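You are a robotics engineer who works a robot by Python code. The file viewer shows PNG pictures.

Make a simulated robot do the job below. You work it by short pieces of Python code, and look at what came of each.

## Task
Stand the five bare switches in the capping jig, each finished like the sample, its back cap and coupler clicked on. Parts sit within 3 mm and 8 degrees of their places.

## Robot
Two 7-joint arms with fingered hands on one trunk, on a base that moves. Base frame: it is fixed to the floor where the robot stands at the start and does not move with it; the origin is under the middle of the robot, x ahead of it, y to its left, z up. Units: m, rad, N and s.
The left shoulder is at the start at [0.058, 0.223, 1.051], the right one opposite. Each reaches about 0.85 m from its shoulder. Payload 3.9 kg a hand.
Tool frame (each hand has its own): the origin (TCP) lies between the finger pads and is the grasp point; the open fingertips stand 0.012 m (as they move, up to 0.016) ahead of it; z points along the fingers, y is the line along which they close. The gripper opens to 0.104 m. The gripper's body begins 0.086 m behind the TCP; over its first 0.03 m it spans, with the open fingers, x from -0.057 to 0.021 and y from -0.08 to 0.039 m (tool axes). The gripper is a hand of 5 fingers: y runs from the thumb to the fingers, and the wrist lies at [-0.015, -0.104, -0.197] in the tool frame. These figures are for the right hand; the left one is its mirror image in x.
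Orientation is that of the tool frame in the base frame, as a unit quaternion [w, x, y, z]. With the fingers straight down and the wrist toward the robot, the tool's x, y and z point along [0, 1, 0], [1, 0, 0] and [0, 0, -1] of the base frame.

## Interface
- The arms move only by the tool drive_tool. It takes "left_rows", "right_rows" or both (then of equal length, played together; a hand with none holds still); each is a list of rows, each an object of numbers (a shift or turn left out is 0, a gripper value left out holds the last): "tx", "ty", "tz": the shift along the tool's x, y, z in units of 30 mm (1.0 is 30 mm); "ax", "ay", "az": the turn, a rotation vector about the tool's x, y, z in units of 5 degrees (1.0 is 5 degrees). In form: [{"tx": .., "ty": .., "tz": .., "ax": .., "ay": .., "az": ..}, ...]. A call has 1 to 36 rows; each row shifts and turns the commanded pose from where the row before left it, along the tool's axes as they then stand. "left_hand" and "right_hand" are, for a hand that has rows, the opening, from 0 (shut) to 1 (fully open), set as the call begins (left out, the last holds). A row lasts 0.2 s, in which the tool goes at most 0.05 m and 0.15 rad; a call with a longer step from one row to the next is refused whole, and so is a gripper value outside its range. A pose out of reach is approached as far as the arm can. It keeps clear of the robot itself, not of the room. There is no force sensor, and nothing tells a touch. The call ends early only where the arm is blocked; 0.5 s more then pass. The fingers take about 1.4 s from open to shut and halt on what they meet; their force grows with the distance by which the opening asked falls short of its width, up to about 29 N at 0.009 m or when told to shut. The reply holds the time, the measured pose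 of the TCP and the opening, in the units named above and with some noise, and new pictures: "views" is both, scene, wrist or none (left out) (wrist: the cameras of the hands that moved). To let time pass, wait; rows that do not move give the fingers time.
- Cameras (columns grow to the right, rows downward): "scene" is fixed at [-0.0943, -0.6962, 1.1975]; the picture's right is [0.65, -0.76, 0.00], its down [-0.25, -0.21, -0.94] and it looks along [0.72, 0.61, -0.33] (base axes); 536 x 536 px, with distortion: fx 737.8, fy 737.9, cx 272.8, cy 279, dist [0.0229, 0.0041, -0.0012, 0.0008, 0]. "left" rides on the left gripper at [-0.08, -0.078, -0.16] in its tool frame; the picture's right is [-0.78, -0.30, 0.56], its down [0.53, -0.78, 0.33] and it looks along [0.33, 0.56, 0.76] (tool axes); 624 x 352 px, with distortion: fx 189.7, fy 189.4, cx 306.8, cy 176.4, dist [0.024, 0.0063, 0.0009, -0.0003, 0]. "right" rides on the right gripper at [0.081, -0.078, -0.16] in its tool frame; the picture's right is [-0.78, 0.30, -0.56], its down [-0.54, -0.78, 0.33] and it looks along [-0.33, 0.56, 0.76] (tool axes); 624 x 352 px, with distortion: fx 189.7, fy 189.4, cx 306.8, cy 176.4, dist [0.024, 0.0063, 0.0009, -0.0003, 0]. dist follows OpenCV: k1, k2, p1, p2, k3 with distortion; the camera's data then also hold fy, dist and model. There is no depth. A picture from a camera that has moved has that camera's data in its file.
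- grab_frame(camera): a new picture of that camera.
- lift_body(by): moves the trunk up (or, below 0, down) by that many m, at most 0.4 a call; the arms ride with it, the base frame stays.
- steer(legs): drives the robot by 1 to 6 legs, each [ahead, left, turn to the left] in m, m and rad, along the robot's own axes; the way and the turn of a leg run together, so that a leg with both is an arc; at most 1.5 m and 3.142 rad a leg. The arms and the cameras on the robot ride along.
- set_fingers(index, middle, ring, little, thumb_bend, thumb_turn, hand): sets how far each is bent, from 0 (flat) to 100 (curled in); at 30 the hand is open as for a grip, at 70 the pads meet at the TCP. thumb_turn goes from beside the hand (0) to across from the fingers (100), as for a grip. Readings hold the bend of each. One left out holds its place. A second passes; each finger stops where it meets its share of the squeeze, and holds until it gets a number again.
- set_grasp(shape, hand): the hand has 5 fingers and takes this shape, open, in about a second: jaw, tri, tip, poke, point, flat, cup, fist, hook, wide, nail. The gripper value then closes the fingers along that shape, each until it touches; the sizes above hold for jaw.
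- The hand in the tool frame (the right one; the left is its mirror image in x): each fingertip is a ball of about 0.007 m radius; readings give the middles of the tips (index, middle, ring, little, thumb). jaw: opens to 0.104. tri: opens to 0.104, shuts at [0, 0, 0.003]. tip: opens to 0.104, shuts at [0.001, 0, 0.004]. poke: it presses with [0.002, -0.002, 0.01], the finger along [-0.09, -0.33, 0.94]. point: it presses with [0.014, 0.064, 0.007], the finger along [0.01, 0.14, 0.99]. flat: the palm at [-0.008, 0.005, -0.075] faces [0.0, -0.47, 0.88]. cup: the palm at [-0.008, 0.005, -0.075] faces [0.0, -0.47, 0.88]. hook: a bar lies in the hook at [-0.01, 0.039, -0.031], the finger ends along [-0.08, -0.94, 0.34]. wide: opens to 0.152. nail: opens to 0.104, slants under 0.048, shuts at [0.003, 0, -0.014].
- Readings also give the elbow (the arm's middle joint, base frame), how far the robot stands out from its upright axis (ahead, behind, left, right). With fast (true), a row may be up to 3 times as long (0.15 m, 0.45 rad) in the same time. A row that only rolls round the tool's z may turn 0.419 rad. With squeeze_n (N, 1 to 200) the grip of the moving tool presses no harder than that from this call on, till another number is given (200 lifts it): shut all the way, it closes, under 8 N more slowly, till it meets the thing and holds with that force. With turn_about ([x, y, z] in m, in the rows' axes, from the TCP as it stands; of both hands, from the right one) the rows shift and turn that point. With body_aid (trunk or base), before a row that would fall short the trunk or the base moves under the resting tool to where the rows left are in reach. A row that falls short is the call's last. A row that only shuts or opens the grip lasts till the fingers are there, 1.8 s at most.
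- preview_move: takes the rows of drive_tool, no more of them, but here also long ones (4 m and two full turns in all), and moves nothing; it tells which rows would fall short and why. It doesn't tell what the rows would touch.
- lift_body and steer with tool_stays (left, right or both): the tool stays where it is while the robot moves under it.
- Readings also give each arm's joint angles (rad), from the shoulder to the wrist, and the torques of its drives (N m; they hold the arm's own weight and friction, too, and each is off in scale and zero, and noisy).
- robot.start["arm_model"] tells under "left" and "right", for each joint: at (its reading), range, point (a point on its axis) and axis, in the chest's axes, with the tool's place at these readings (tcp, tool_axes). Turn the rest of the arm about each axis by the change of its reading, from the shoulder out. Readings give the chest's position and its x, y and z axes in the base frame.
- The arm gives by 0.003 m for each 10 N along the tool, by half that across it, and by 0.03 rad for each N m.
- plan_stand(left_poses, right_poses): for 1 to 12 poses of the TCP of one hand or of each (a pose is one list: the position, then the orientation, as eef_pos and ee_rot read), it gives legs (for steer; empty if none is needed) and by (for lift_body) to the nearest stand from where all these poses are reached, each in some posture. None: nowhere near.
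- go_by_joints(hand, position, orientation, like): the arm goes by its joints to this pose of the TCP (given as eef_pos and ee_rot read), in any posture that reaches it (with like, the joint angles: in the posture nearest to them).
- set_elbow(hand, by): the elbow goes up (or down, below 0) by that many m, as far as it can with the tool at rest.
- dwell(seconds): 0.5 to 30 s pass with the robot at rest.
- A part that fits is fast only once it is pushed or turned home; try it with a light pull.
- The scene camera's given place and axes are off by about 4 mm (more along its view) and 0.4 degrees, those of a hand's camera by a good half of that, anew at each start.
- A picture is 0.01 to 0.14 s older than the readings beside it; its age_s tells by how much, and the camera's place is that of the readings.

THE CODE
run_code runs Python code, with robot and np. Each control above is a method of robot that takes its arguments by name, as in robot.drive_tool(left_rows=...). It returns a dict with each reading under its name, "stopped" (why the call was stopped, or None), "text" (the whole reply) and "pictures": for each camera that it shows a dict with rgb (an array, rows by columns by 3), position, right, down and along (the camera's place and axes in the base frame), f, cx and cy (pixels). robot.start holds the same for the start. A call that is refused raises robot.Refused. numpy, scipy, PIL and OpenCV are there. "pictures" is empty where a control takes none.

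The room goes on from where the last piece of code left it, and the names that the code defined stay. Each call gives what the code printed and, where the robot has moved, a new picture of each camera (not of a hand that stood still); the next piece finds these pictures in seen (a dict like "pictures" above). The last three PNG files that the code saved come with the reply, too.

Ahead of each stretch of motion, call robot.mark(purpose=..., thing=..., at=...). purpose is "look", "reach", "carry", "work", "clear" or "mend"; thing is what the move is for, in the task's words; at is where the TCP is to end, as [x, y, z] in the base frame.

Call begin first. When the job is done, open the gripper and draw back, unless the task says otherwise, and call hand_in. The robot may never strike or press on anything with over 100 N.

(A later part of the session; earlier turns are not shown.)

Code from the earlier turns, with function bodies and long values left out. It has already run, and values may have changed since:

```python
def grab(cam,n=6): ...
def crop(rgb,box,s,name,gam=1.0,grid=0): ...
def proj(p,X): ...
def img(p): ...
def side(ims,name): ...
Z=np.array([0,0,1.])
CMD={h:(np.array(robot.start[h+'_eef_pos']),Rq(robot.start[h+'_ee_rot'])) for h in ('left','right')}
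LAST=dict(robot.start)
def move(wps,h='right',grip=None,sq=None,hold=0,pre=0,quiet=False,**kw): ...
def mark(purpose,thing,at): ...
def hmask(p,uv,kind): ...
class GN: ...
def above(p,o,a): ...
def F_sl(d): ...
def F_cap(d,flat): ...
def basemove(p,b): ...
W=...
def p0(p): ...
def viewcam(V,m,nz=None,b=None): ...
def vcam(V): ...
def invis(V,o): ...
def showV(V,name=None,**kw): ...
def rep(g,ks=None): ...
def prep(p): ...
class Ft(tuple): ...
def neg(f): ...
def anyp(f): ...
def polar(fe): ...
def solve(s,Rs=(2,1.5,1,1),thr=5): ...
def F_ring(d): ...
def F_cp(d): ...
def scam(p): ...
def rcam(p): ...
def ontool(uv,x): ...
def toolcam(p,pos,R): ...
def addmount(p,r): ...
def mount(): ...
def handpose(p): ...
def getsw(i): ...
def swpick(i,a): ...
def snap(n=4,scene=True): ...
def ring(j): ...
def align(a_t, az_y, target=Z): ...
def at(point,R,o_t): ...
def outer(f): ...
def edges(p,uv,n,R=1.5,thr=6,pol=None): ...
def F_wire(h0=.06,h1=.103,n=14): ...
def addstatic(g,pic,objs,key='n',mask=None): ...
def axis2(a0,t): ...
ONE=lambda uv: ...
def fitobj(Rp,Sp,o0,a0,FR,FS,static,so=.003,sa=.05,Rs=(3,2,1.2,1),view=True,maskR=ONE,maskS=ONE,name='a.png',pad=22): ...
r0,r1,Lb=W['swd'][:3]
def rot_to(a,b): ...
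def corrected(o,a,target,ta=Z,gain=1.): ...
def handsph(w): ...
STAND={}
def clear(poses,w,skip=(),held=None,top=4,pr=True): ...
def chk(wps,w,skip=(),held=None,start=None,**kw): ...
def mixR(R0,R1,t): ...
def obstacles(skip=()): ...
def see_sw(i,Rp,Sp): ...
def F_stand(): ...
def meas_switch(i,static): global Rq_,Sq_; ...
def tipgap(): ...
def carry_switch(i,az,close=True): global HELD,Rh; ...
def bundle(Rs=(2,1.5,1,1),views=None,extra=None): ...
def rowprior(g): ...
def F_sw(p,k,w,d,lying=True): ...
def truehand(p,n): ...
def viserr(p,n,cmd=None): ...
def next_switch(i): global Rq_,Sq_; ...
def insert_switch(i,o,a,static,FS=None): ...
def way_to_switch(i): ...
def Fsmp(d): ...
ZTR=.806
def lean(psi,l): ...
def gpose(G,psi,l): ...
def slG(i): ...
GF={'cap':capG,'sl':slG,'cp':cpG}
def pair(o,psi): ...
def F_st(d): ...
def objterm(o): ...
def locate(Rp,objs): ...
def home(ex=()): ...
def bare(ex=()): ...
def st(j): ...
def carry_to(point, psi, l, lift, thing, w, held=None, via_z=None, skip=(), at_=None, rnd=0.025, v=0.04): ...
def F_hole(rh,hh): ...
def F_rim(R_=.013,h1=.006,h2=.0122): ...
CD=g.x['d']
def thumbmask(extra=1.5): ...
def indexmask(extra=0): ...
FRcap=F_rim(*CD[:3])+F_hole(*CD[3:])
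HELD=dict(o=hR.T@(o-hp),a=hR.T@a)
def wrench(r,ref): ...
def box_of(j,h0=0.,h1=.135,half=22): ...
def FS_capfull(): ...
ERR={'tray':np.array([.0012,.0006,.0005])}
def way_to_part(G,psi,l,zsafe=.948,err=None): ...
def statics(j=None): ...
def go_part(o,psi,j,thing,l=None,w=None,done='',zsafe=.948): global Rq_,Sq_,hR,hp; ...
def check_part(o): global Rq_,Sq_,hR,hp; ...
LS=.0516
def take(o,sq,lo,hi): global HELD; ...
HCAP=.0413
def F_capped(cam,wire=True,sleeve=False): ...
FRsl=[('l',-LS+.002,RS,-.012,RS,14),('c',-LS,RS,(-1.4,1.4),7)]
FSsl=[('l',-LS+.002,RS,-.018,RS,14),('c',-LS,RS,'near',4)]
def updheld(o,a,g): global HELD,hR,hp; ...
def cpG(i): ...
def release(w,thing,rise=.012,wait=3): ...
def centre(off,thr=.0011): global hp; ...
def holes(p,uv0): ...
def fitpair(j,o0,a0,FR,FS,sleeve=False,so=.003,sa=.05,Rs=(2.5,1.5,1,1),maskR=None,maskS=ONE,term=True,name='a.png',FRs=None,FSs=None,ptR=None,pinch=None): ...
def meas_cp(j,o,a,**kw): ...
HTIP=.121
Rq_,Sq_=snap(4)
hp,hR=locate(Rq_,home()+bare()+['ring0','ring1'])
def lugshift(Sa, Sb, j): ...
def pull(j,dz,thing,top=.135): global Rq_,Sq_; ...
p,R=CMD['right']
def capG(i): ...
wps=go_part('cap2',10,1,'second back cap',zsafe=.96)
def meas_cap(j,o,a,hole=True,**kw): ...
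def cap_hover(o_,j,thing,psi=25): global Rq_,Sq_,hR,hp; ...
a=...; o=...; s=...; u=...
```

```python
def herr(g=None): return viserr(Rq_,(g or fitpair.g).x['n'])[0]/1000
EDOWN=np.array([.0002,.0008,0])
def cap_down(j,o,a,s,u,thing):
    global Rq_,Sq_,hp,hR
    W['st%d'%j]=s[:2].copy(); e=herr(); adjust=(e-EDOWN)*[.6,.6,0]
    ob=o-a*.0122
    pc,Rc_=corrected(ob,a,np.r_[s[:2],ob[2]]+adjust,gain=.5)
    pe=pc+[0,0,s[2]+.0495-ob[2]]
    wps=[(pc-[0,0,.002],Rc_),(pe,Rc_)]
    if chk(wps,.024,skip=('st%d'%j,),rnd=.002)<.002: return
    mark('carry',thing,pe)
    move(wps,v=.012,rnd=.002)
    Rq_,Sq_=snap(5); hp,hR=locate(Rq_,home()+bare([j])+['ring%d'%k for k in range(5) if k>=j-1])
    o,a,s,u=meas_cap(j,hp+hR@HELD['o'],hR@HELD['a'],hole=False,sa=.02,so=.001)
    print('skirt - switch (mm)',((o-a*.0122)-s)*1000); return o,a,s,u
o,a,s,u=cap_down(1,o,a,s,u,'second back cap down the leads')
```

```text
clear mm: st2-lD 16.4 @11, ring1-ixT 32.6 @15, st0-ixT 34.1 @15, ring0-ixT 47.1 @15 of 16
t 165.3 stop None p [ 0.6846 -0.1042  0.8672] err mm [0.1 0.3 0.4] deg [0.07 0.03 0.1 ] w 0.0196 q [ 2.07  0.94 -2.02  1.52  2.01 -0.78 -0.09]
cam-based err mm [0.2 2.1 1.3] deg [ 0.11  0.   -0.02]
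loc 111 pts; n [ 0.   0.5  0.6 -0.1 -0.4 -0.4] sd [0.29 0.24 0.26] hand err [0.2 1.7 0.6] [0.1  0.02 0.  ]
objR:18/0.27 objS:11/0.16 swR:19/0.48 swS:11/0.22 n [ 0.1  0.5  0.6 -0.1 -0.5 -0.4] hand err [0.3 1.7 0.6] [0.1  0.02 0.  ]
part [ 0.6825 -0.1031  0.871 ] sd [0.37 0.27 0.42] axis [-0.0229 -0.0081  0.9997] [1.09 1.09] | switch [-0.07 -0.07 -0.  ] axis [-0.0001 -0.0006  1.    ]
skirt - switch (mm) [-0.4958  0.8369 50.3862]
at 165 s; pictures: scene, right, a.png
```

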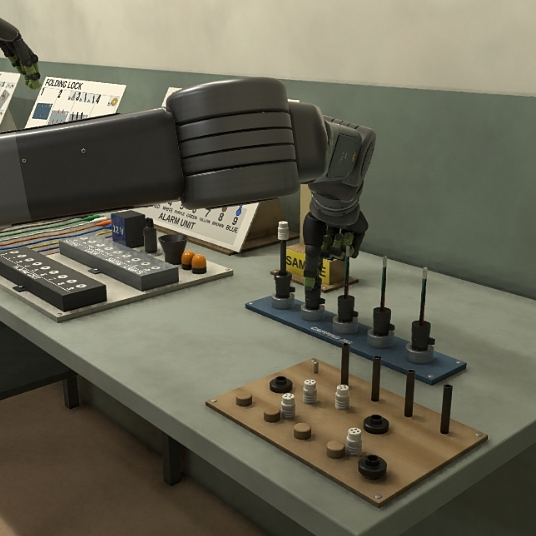

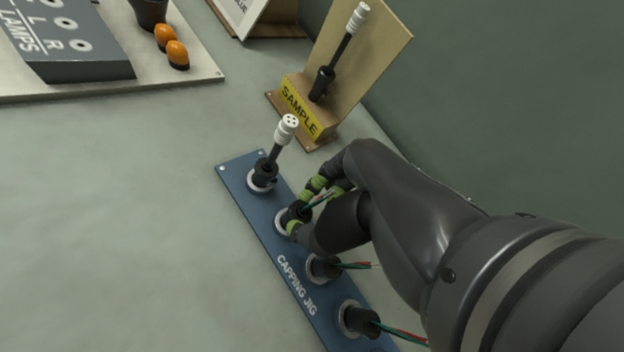

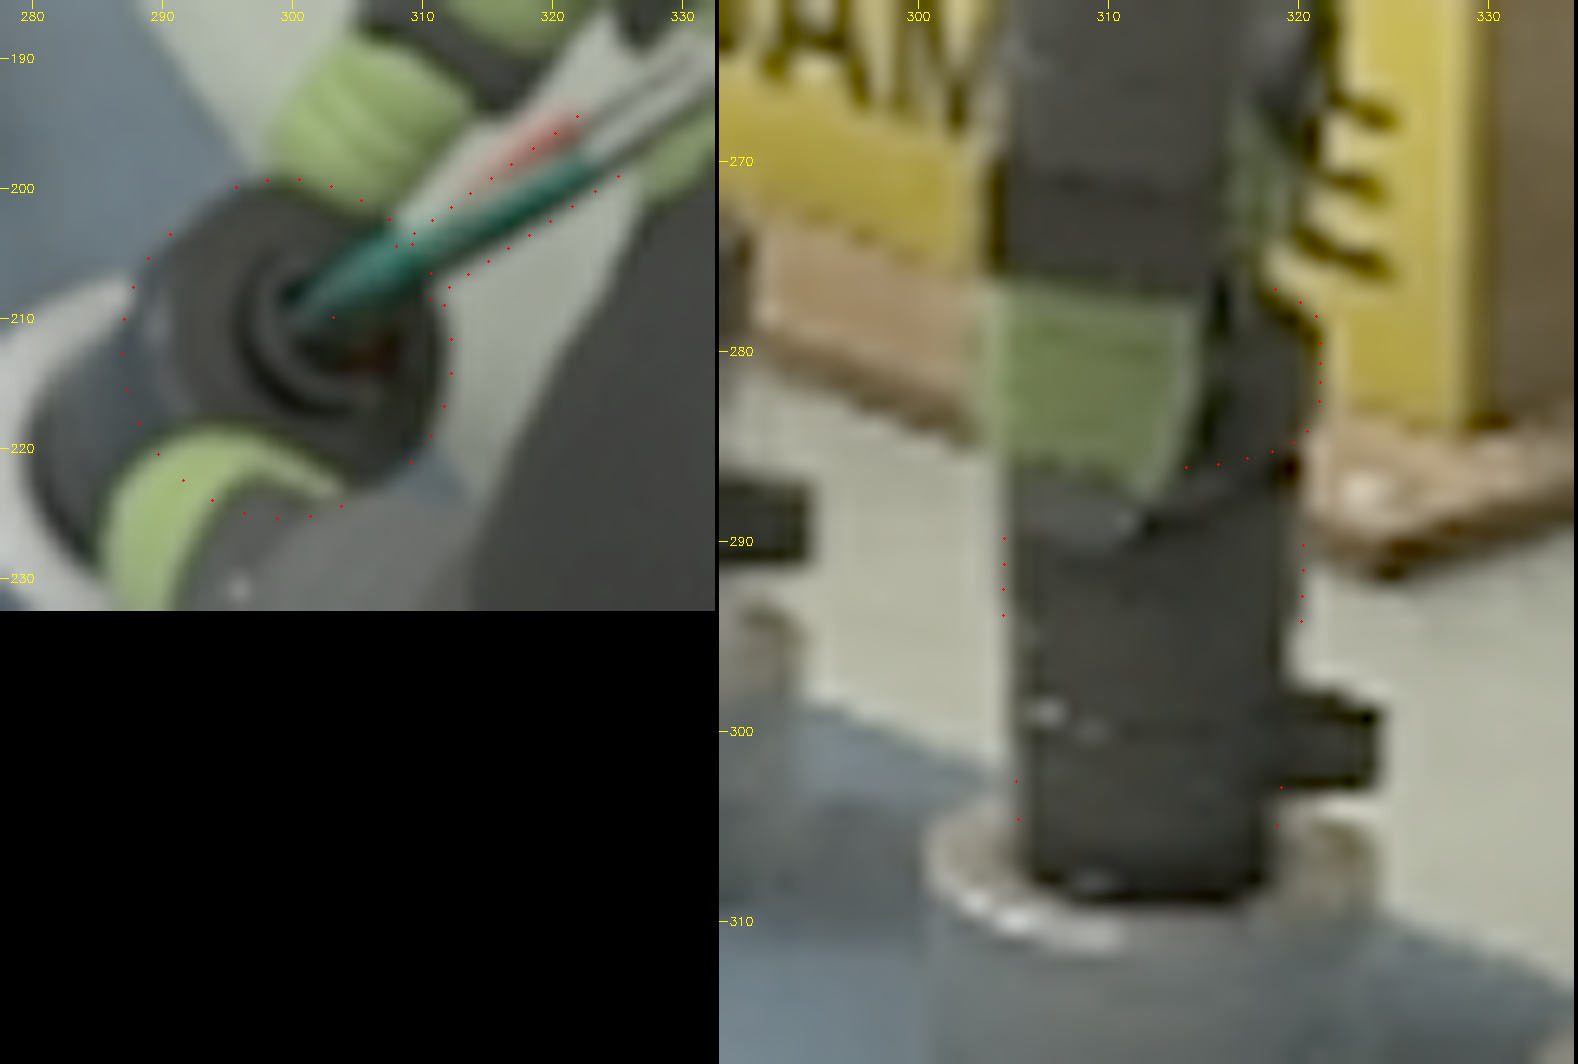

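```python
def cap_press(j,o,a,s,thing,extra=.007,sq=12):
    global Rq_,Sq_,hp,hR
    ref=dict(LAST); ob=o-a*.0122
    pc,Rc_=corrected(ob,a,np.r_[s[:2],ob[2]],gain=.5); pe=pc+[0,0,s[2]+HCAP-ob[2]-extra]
    mark('work','press the '+thing+' home',pe)
    move([(pc-[0,0,.0015],Rc_),(pe,Rc_)],v=.003,rnd=.001,hold=1,sq=sq,grip=0)
    print('force',wrench(LAST,ref),LAST['right_fingertips'][0],LAST['right_fingertips'][4])
    Rq_,Sq_=snap(4); hp,hR=locate(Rq_,home()+bare([j])+['ring%d'%k for k in range(5) if k>=j-1])
    o,a,s,u=meas_cap(j,st(j)+[0,0,HCAP+.0127],Z,hole=False,sa=.015,so=.0012)
    print('skirt - switch (mm)',((o-a*.0122)-s)*1000,'in hand',hR.T@(o-hp)); return o,a,s,u
o,a,s,u=cap_press(1,o,a,s,'second back cap')
```

```text
t 167.0 stop None p [ 0.6856 -0.1041  0.8561] err mm [0.6 1.2 5.4] deg [ 0.14 -0.66  0.11] w 0.0196 q [ 2.04  0.94 -2.02  1.51  2.   -0.76 -0.09]
force [1.4 0.6 6.6] [0.0003, 0.0165, 0.0035] [0.0023, -0.0191, 0.0029]
cam-based err mm [0.6 0.7 4.5] deg [ 0.13 -0.62  0.  ]
loc 106 pts; n [-0.6 -0.9 -0.6  0.3 -0.6  0.1] sd [0.28 0.22 0.25] hand err [0.3 1.9 5.1] [ 0.17 -0.61  0.02]
objR:17/0.32 objS:9/0.30 swR:19/0.39 swS:8/0.32 n [-0.6 -0.9 -0.7  0.3 -0.8  0.1] hand err [0.3 1.9 5.2] [ 0.17 -0.6   0.02]
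part [ 0.6834 -0.1038  0.8628] sd [0.4  0.26 0.56] axis [-0.0011  0.0019  1.    ] [0.85 0.84] | switch [-0.26 -0.37 -0.  ] axis [-0.0003 -0.001   1.    ]
skirt - switch (mm) [ 0.3732  0.3879 42.1675] in hand [ 0.0017 -0.002  -0.0068]
at 167 s; pictures: scene, right, a.png
```

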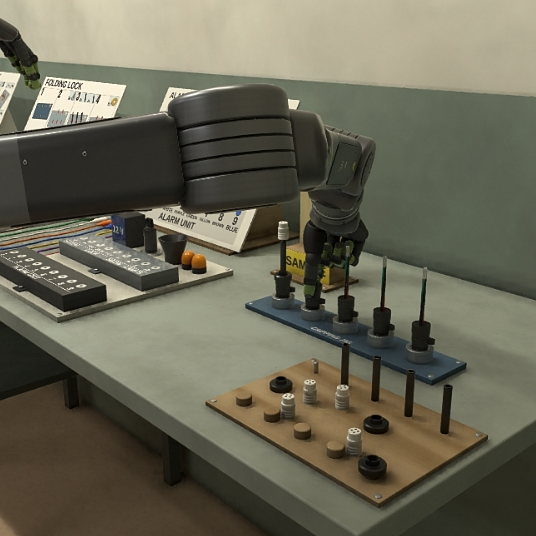

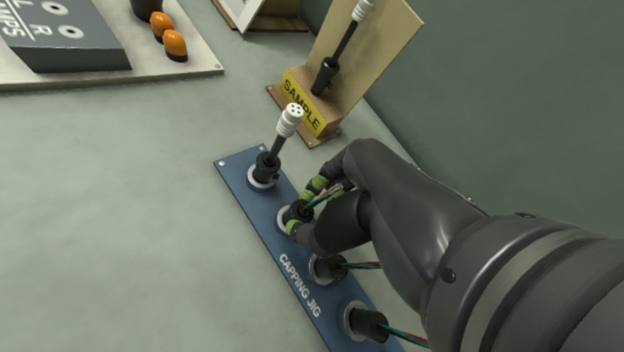

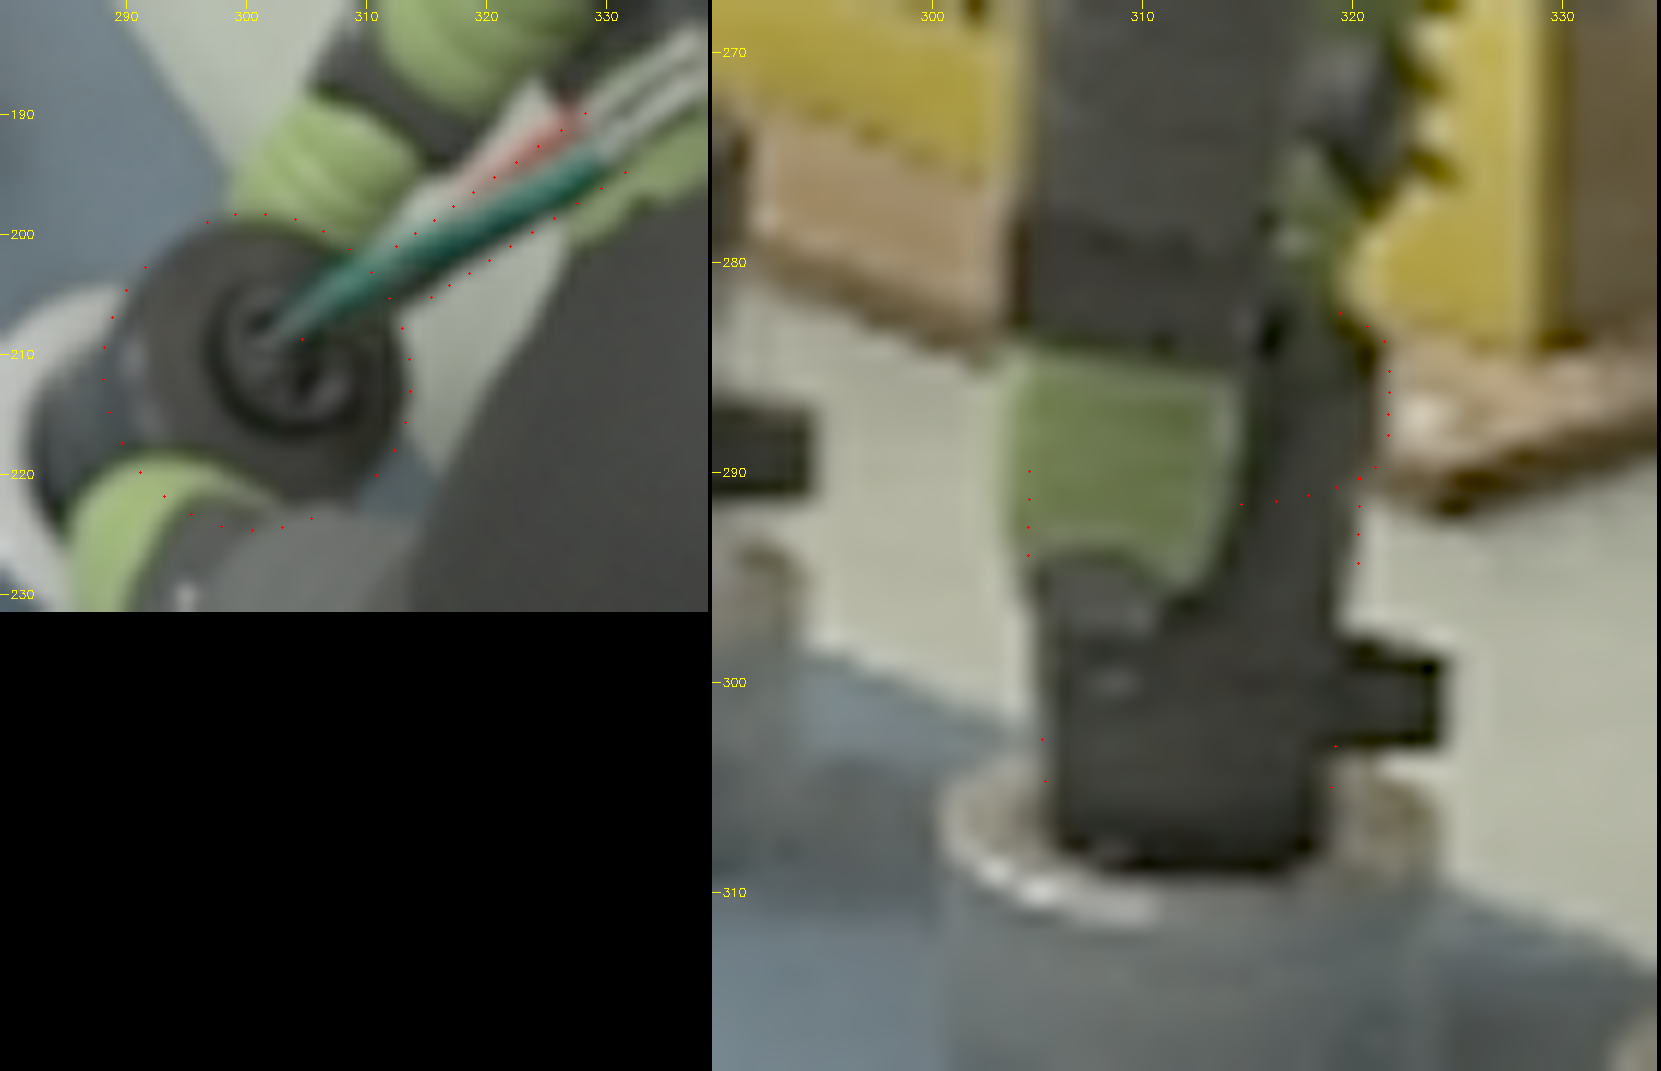

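```python
d=pull(1,.011,'second back cap',.08)
```

```text
t 168.5 stop None p [ 0.6848 -0.1043  0.8629] err mm [-0.2  1.   1.2] deg [ 0.14 -0.25  0.14] w 0.0205 q [ 2.05  0.94 -2.01  1.51  2.   -0.78 -0.09]
cam-based err mm [-0.3 -0.4  0.9] deg [-0.   -0.35  0.09]
switch came up by -1.0 mm
at 169 s; pictures: scene, right, b.png
```

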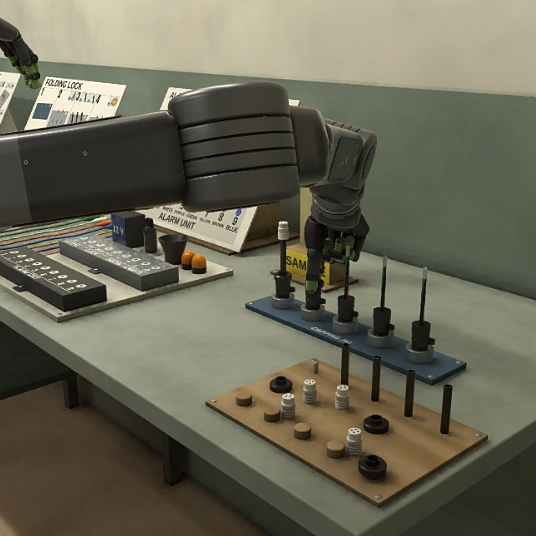

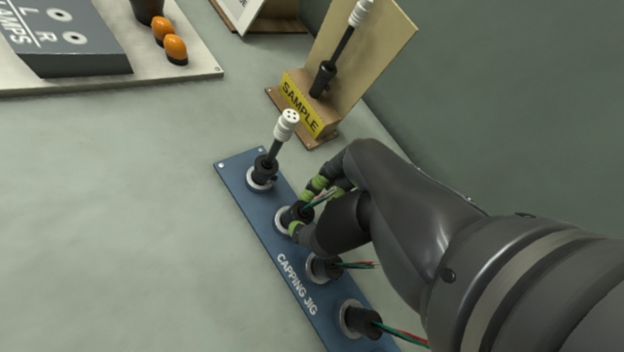

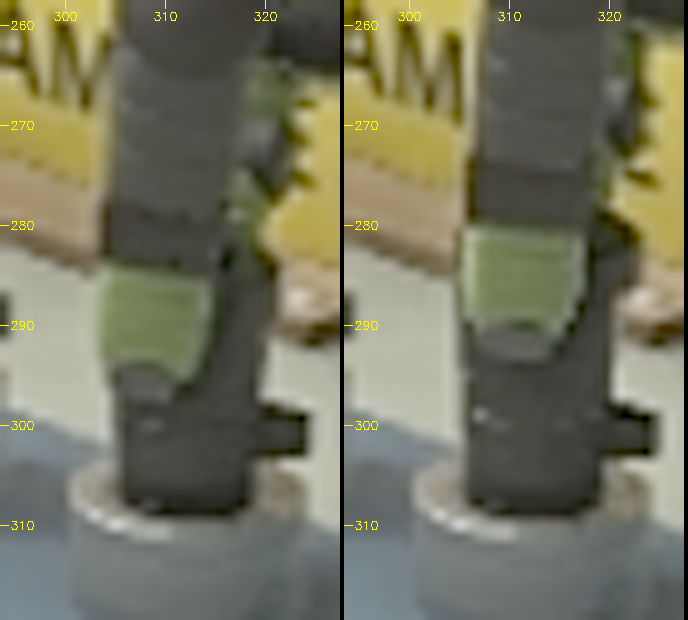

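```python
hp,hR=locate(Rq_,home()+bare([1])+['ring%d'%k for k in range(5)])
o,a,s,u=meas_cap(1,hp+hR@np.array([.001,-.002,-.005]),Z,hole=False,sa=.03,so=.002)
print('skirt - switch (mm)',((o-a*.0122)-s)*1000,'in hand',hR.T@(o-hp),LAST['right_fingertips'][0],LAST['right_fingertips'][4])
```

```text
loc 109 pts; n [-0.5 -1.2  0.6  0.8 -0.8  0. ] sd [0.28 0.22 0.25] hand err [0.3 1.2 0.7] [ 0.05 -0.34  0.12]
objR:15/0.40 objS:11/0.15 swR:4/0.61 swS:11/0.16 n [-0.4 -1.2  0.5  1.1 -1.1  0.1] hand err [0.3 1.1 0.7] [ 0.07 -0.34  0.13]
part [ 0.6841 -0.1059  0.8679] sd [0.47 0.34 0.44] axis [-0.0015  0.0057  1.    ] [1.59 1.59] | switch [ 1.16  0.45 -0.  ] axis [0.0007 0.0022 1.    ]
skirt - switch (mm) [-0.3415 -2.5603 47.2284] in hand [-0.     -0.002  -0.0055] [0.0003, 0.0165, 0.0035] [-0.0005, -0.0193, 0.0026]
at 169 s; pictures: a.png
```

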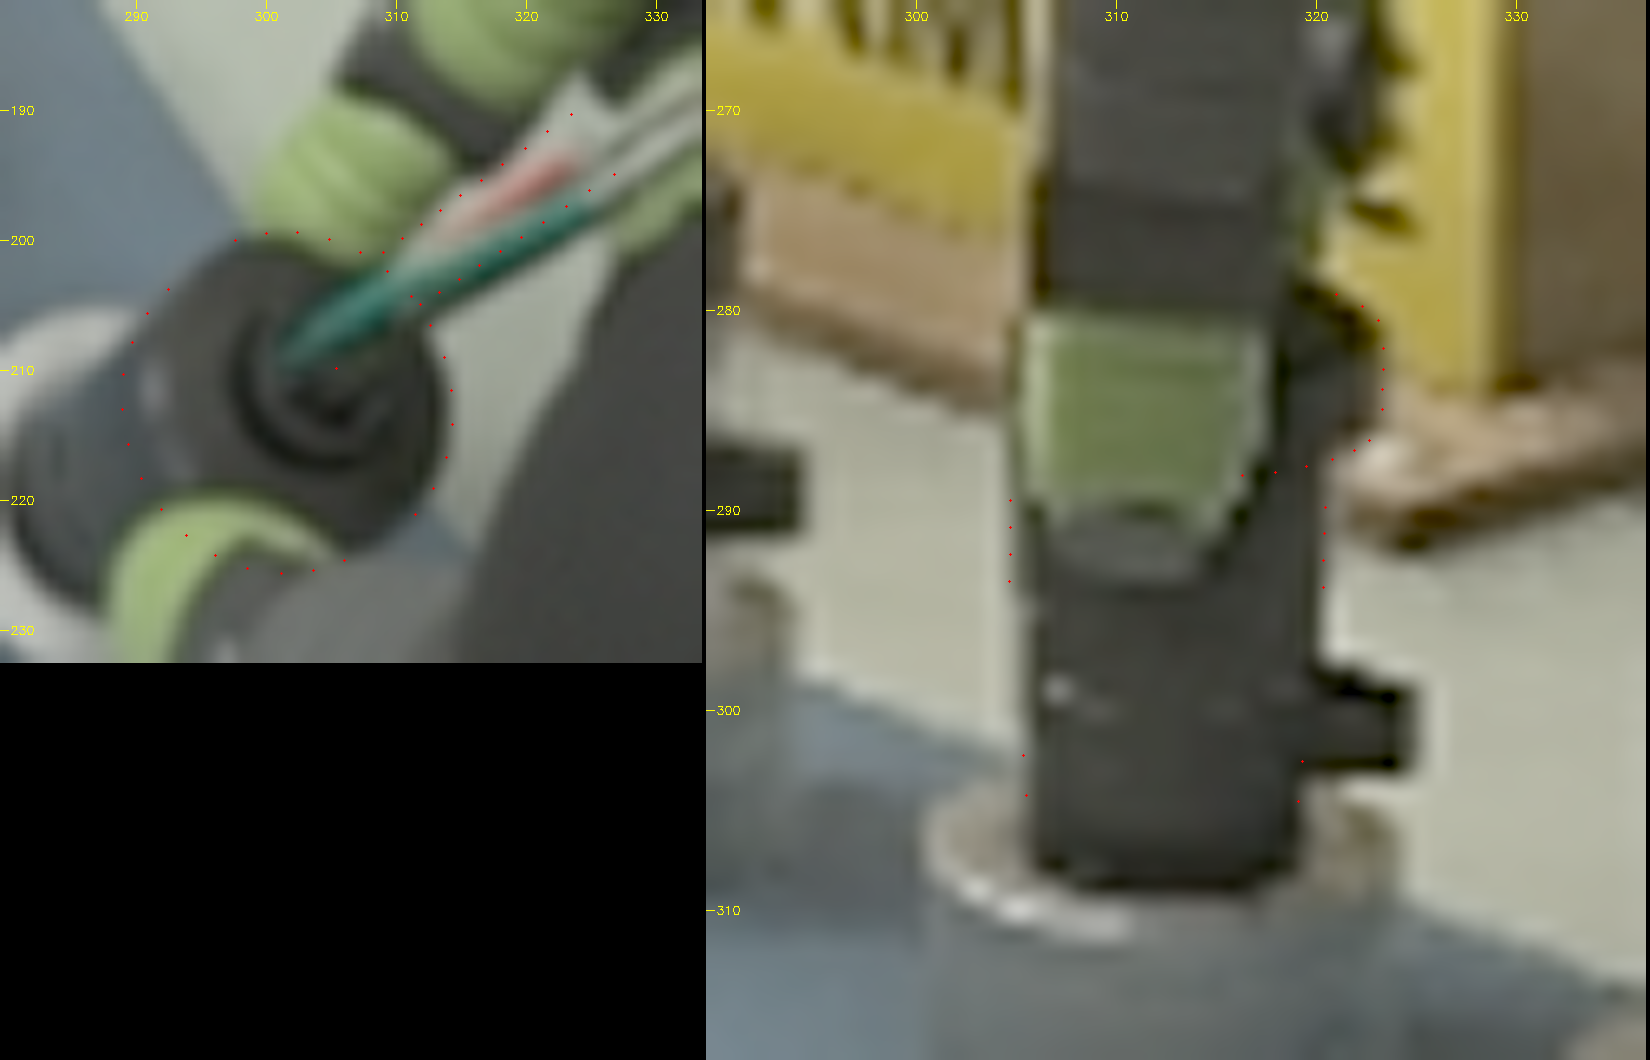

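```python
ZREST=.0552 # cap top above the key end when it lies loose on the body
def cap_set(j,o,a,thing):
    ob=o-a*.0122; pc,Rc_=corrected(ob,a,np.r_[st(j)[:2],ob[2]],gain=.5); pe=pc+[0,0,st(j)[2]+.0425-ob[2]]
    mark('carry',thing,pe)
    move([(pc-[0,0,.0005],Rc_),(pe,Rc_)],v=.003,rnd=.001)
def highlight(S_,j):
    c=proj(scam(S_),st(j)+[0,0,HCAP+.0065]); u,v=int(c[0])-5,int(round(c[1]))+2
    I=img(S_).mean(2)[v-4:v+5,u-2:u+3].mean(1); i=I.argmax(); return v-4+i
def cap_toppress(j,thing,extra=.004):
    global Rq_,Sq_,hp,hR,Sloose
    p,R=CMD['right']; top=st(j)+[0,0,ZREST]
    tgt=lambda dz: top+[0,0,dz]-R@np.array([.0005,-.0008,.003])-[.0002,.0012,0]
    mark('work','press the '+thing+' home',tgt(-extra))
    move([(tgt(.0075),R)],grip=.032/.104,pre=3,v=.01,quiet=True)
    Sloose=prep(grab('scene',4)); ref=dict(LAST)
    move([(tgt(-extra),R)],grip=.007/.104,sq=6,pre=3,v=.003,hold=2)
    print('force',wrench(LAST,ref),tipgap())
    Rq_,Sq_=snap(4); hp,hR=locate(Rq_,home()+bare([j])+['ring%d'%k for k in range(5) if k>=j-1])
    print('ball - loose cap top',((hp+hR@tipgap()[1]-top)*1000).round(1))
    side([crop(Rq_['rgb'],(270,175,345,250),8,None,.55,10),crop(Sloose['rgb'],box_of(j,0,.08,17),14,None,.55,10),crop(Sq_['rgb'],box_of(j,0,.08,17),14,None,.55,10)],'a.png')
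cap_set(1,o,a,'second back cap onto the body')
Rq_,Sq_=snap(3); hp,hR=locate(Rq_,home()+bare([1])+['ring%d'%k for k in range(5)])
o,a,s,u=meas_cap(1,st(1)+[0,0,ZREST],Z,hole=False,sa=.02,so=.0015,name='b.png'); print('skirt - switch (mm)',((o-a*.0122)-st(1))*1000)
if (o-a*.0122-st(1))[2]<.0442: cap_toppress(1,'second back cap')
```

```text
t 170.2 stop None p [ 0.6848 -0.1019  0.857 ] err mm [0.6 1.3 0. ] deg [ 0.2  -0.15  0.08] w 0.0185 q [ 2.04  0.93 -2.01  1.51  2.   -0.78 -0.09]
cam-based err mm [-0.4  1.8  1.7] deg [0.33 0.02 0.  ]
loc 108 pts; n [ 0.2 -0.2  1.1  0.4 -0.2 -0.5] sd [0.28 0.22 0.25] hand err [0.4 2.  0.9] [0.34 0.01 0.04]
objR:17/0.23 objS:10/0.27 swR:19/0.42 swS:11/0.28 n [ 0.3 -0.1  1.1  0.8 -0.5 -0.5] hand err [0.4 2.  0.9] [0.36 0.01 0.06]
part [ 0.6833 -0.1021  0.8642] sd [0.39 0.3  0.47] axis [-0.0011 -0.001   1.    ] [1.11 1.11] | switch [1.08 2.05 0.  ] axis [0.0009 0.0053 1.    ]
skirt - switch (mm) [-0.0057  1.7441 43.5156]
t 176.1 stop None p [ 0.6848 -0.1048  0.8697] err mm [0.4 0.8 7.2] deg [ 0.2  -0.56 -0.05] w 0.0093 q [ 2.05  0.93 -2.01  1.51  2.01 -0.79 -0.09]
force [1.4 1.3 8.1] (np.float64(0.0228), array([ 0.0007, -0.001 ,  0.003 ]))
cam-based err mm [0.1 2.2 6.8] deg [ 0.09 -0.37  0.07]
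loc 114 pts; n [ 0.1  0.   0.9  0.2 -0.2  0.2] sd [0.29 0.24 0.26] hand err [0.6 2.3 6.1] [ 0.11 -0.37  0.07]
ball - loose cap top [0.2 1.2 2.1]
at 176 s; pictures: scene, right, b.png, a.png
```

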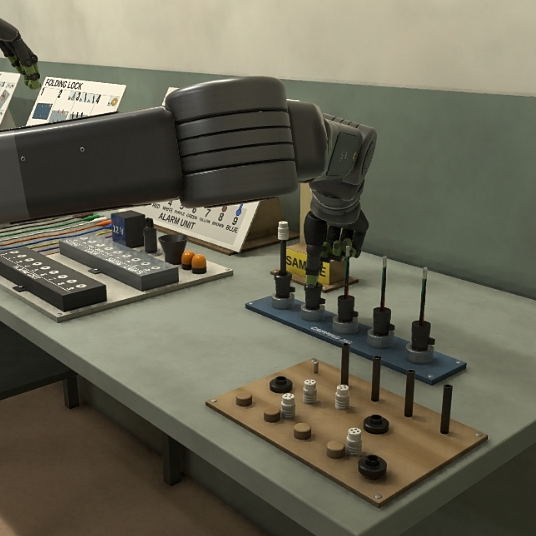

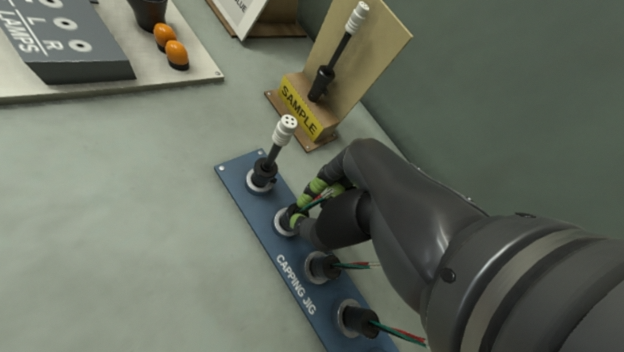

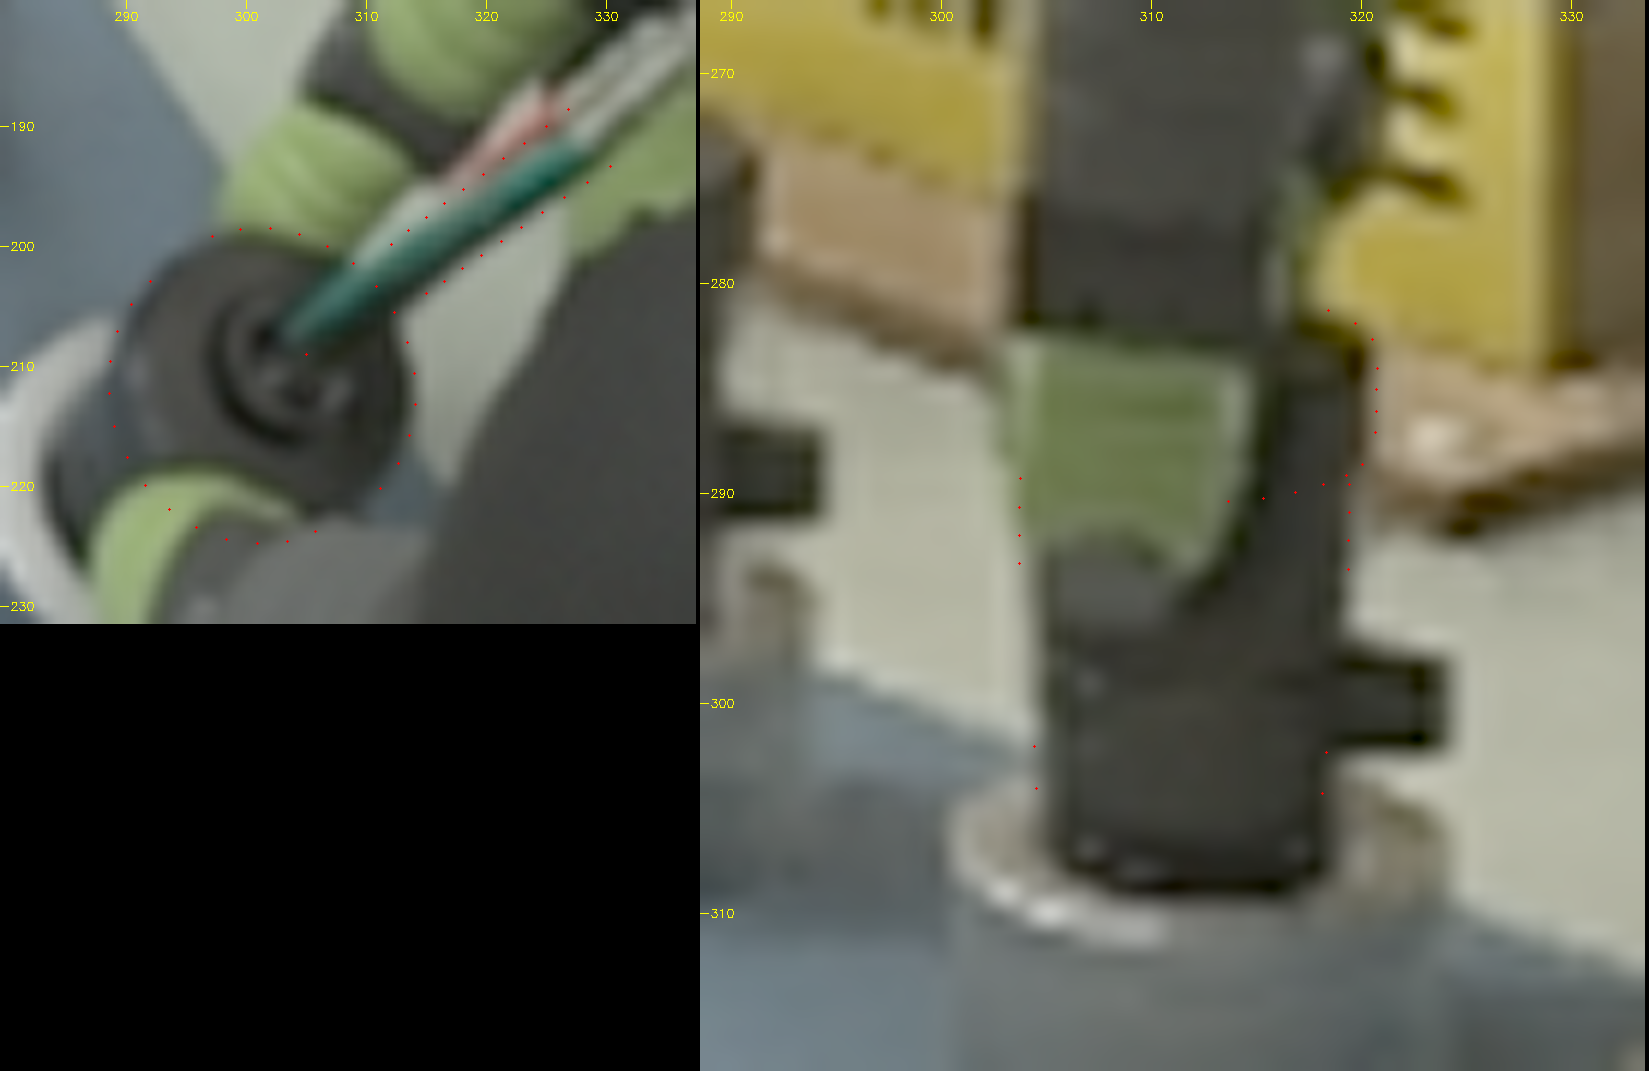

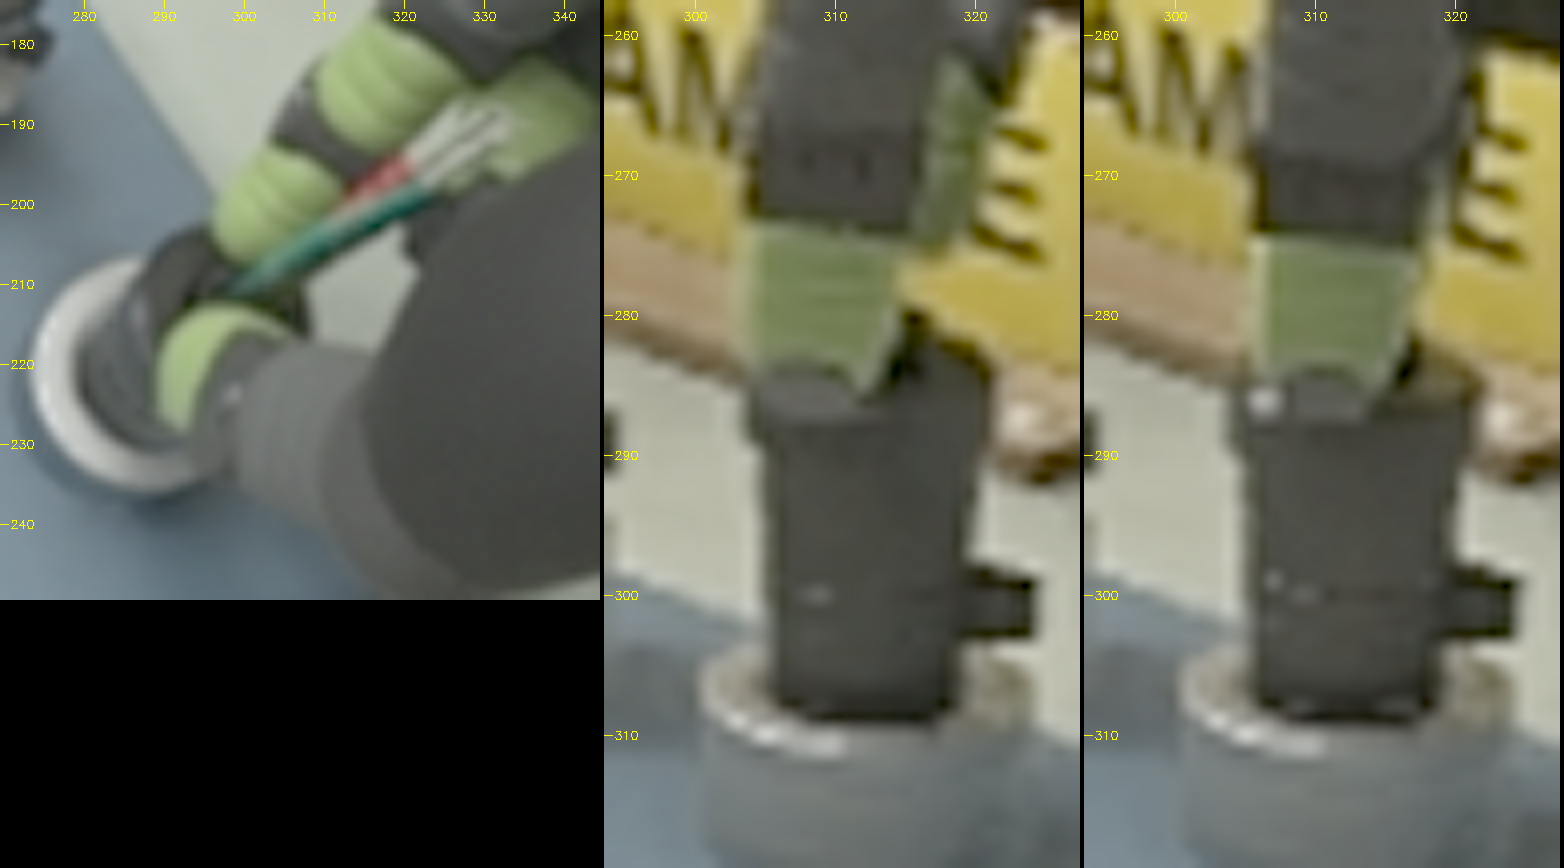

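```python
import inspect
p,R=CMD['right']
mark('work','light pull on the second back cap',p-[0,0,.006])
move([(p+[0,0,.005],R)],grip=.034/.104,v=.005,hold=1,quiet=True)
move([(p-[0,0,.006],R)],v=.006,quiet=True)
move([],grip=0,sq=8,hold=1); print(tipgap())
Rq_,Sq_=snap(3)
pull(1,.006,'second back cap',.08)
```

```text
t 180.6 stop None p [ 0.6823 -0.1046  0.8573] err mm [-2.1  1.   0.8] deg [ 0.1  -0.1   0.15] w 0.0237 q [ 2.03  0.94 -2.01  1.52  2.   -0.78 -0.09]
(np.float64(0.03609999999999999), array([ 0.0003, -0.0011,  0.0028]))
cam-based err mm [-3.   1.3  0.5] deg [-0.05  0.02  0.04]
t 181.8 stop None p [ 0.684  -0.1052  0.8628] err mm [-0.4  0.4  0.3] deg [ 0.   -0.04  0.16] w 0.0236 q [ 2.04  0.94 -2.    1.51  2.   -0.79 -0.09]
cam-based err mm [-2.2 -0.6  0.3] deg [0.03 0.07 0.07]
switch came up by 4.9 mm
at 182 s; pictures: scene, right, b.png
```

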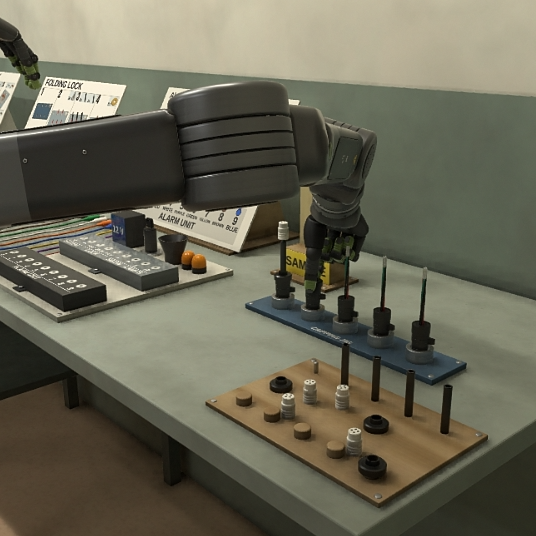

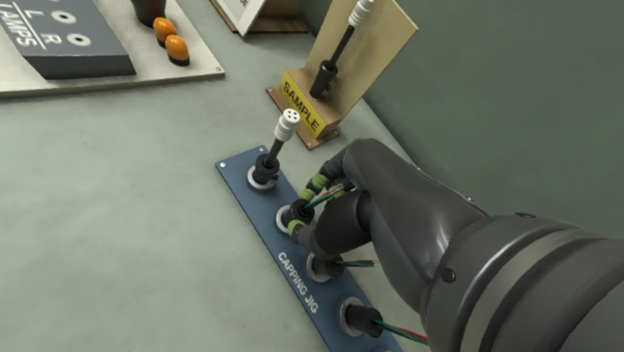

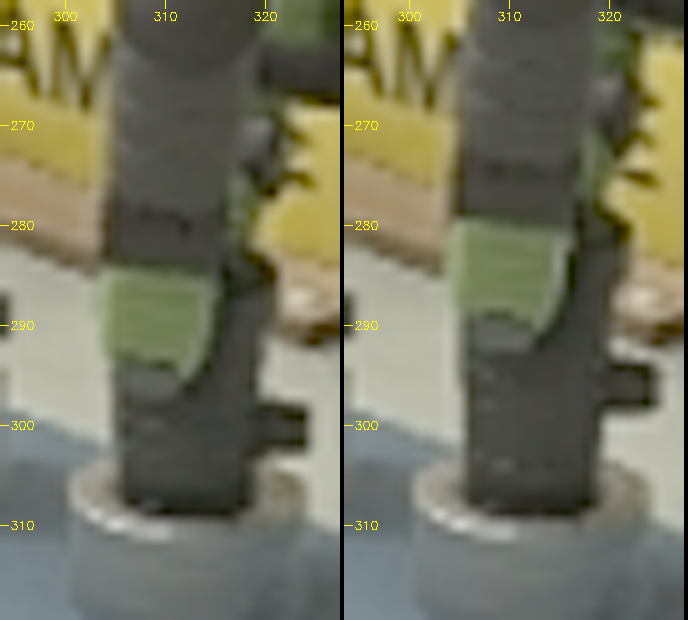

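```python
p,R=CMD['right']; mark('work','second back cap',p-[0,0,.0055])
move([(p-[0,0,.0055],R)],v=.004,quiet=True)
STAND[1]='cap'
release(.034,'second back cap',rise=.018)
wps=go_part('sl1',10,1,'second sleeve')
if wps:
    move(wps,rnd=.015,grip=.021/.104); off=check_part('sl1')
```

```text
clear mm: st1-mD 4.2 @0, st2-lD 16.9 @0, sl2-rD 25.6 @63, cp2-thT 28.1 @63 of 64
10 rows: every row is in reach
right fingertips at the last pose, as now bent (base frame): [[0.567, -0.254, 0.851], [0.541, -0.273, 0.902], [0.541, -0.29, 0.909], [0.542, -0.301, 0.914], [0.519, -0.263, 0.852]]
t 188.0 stop None p [ 0.5427 -0.2599  0.8545] err mm [-0.8 -0.5 -0. ] deg [ 0.21 -0.09 -0.1 ] w 0.0198 q [ 2.17  1.56 -2.03  1.86  1.66 -0.9   0.01]
cam-based err mm [-1.   0.9  1.5] deg [ 0.19 -0.05 -0.1 ]
loc 218 pts; n [-0.4 -0.2  0.6  0.5  0.2  0.5] sd [0.24 0.25 0.16] hand err [-0.6  1.2  0.9] [ 0.21 -0.08 -0.11]
part - pinch (tool mm) [-1.2  0.7  1. ] gap 0.0347 elbow [0.1422, -0.3413, 1.056]
at 188 s; pictures: scene, right, a.png
```

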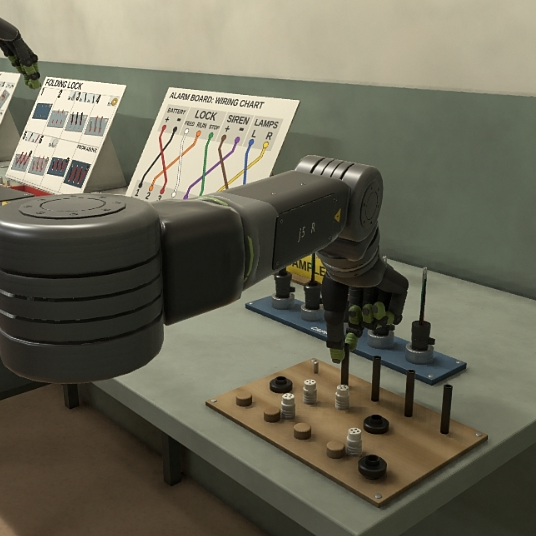

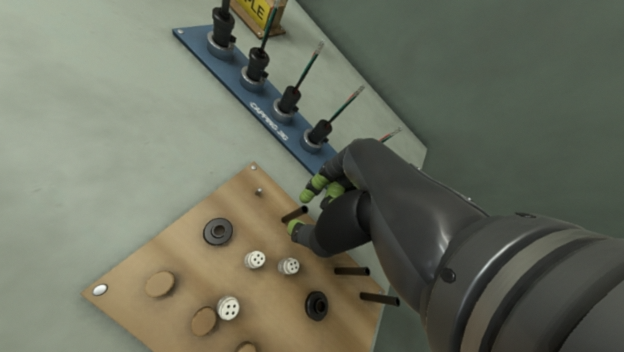

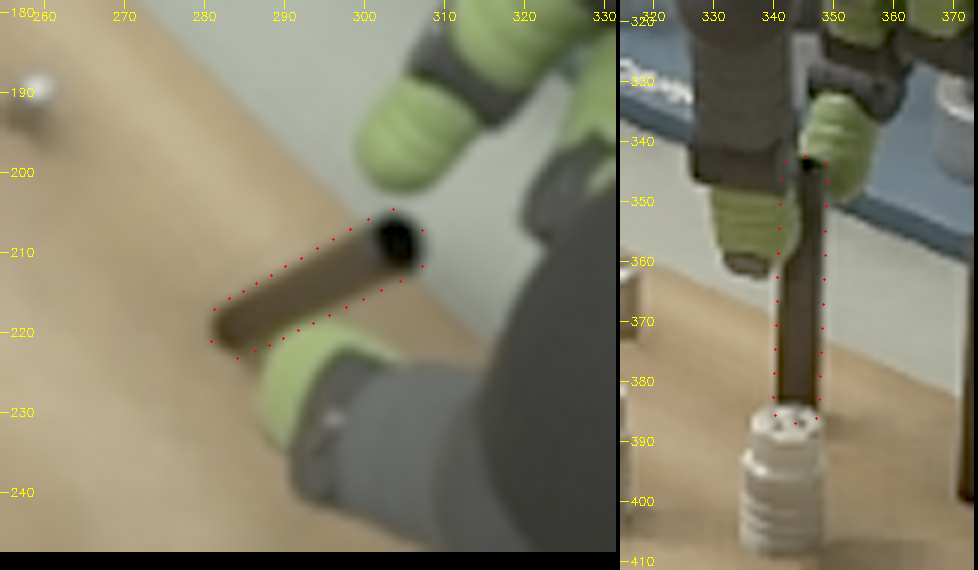

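```python
j=1
centre(off)
if take('sl1',4,.016,.026):
    held=[(HELD['o']-HELD['a']*h,.0043) for h in (.015,.03,.047)]
    if carry_to(st(j)+[0,0,HTIP+LS+.004],10,5,.075,'second sleeve',.008,held=held,skip=('table',)):
        print(LAST['right_elbow'],tipgap())
        Rq_,Sq_=snap(5); hp,hR=locate(Rq_,home()+bare()+['ring%d'%k for k in range(5)])
        o,a,s,u=fitpair(j,hp+hR@HELD['o'],hR@HELD['a'],FRsl,FSsl,pinch=.006)
        print('sleeve foot - tip',((o-a*LS)-(s+u*HTIP))*1000)
```

```text
t 190.0 stop None p [ 0.5435 -0.2609  0.8564] err mm [-0.2 -0.3  1.9] deg [ 0.21 -0.09 -0.1 ] w 0.0014 q [ 2.17  1.56 -2.03  1.86  1.66 -0.91  0.  ]
tips 0.019 [ 0.0005 -0.0021  0.0037] [0.0011, 0.0074, 0.0046] [-0.0002, -0.0116, 0.0028]
clear mm: st1-held 5.5 @60, sl2-thT 31.4 @0, cp2-held 36.8 @0, st2-held 38.2 @44 of 61
10 rows: every row is in reach
right fingertips at the last pose, as now bent (base frame): [[0.692, -0.101, 0.979], [0.683, -0.117, 1.034], [0.683, -0.135, 1.04], [0.684, -0.147, 1.045], [0.674, -0.106, 0.981]]
t 192.4 stop None p [ 0.6841 -0.1034  0.985 ] err mm [-1.5  0.9  1.9] deg [-0.08  0.07 -0.1 ] w 0.0018 q [ 2.22  0.94 -1.86  1.61  1.69 -1.03  0.43]
[0.3182, -0.2859, 1.1462] (np.float64(0.019), array([ 0.0005, -0.0021,  0.0037]))
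cam-based err mm [-1.2  0.6  1.3] deg [ 0.02  0.15 -0.09]
loc 148 pts; n [-0.1 -0.5  0.3  0.8 -0.2 -0.1] sd [0.4  0.37 0.37] hand err [-0.6  1.1  1.3] [ 0.05  0.13 -0.06]
objR:26/0.06 objS:19/0.33 swR:21/0.42 swS:47/0.28 n [-0.1 -0.5  0.2  0.9 -0.3 -0. ] hand err [-0.6  1.1  1.3] [ 0.05  0.12 -0.06]
part [ 0.6829 -0.1026  0.9856] sd [0.6  0.41 1.41] axis [0.0288 0.0042 0.9996] [1.1 0.7] | switch [-0.57 -0.4   0.05] axis [-0.0013  0.0003  1.    ]
sleeve foot - tip [-1.2361  1.342   4.5443]
at 192 s; pictures: scene, right, a.png
```

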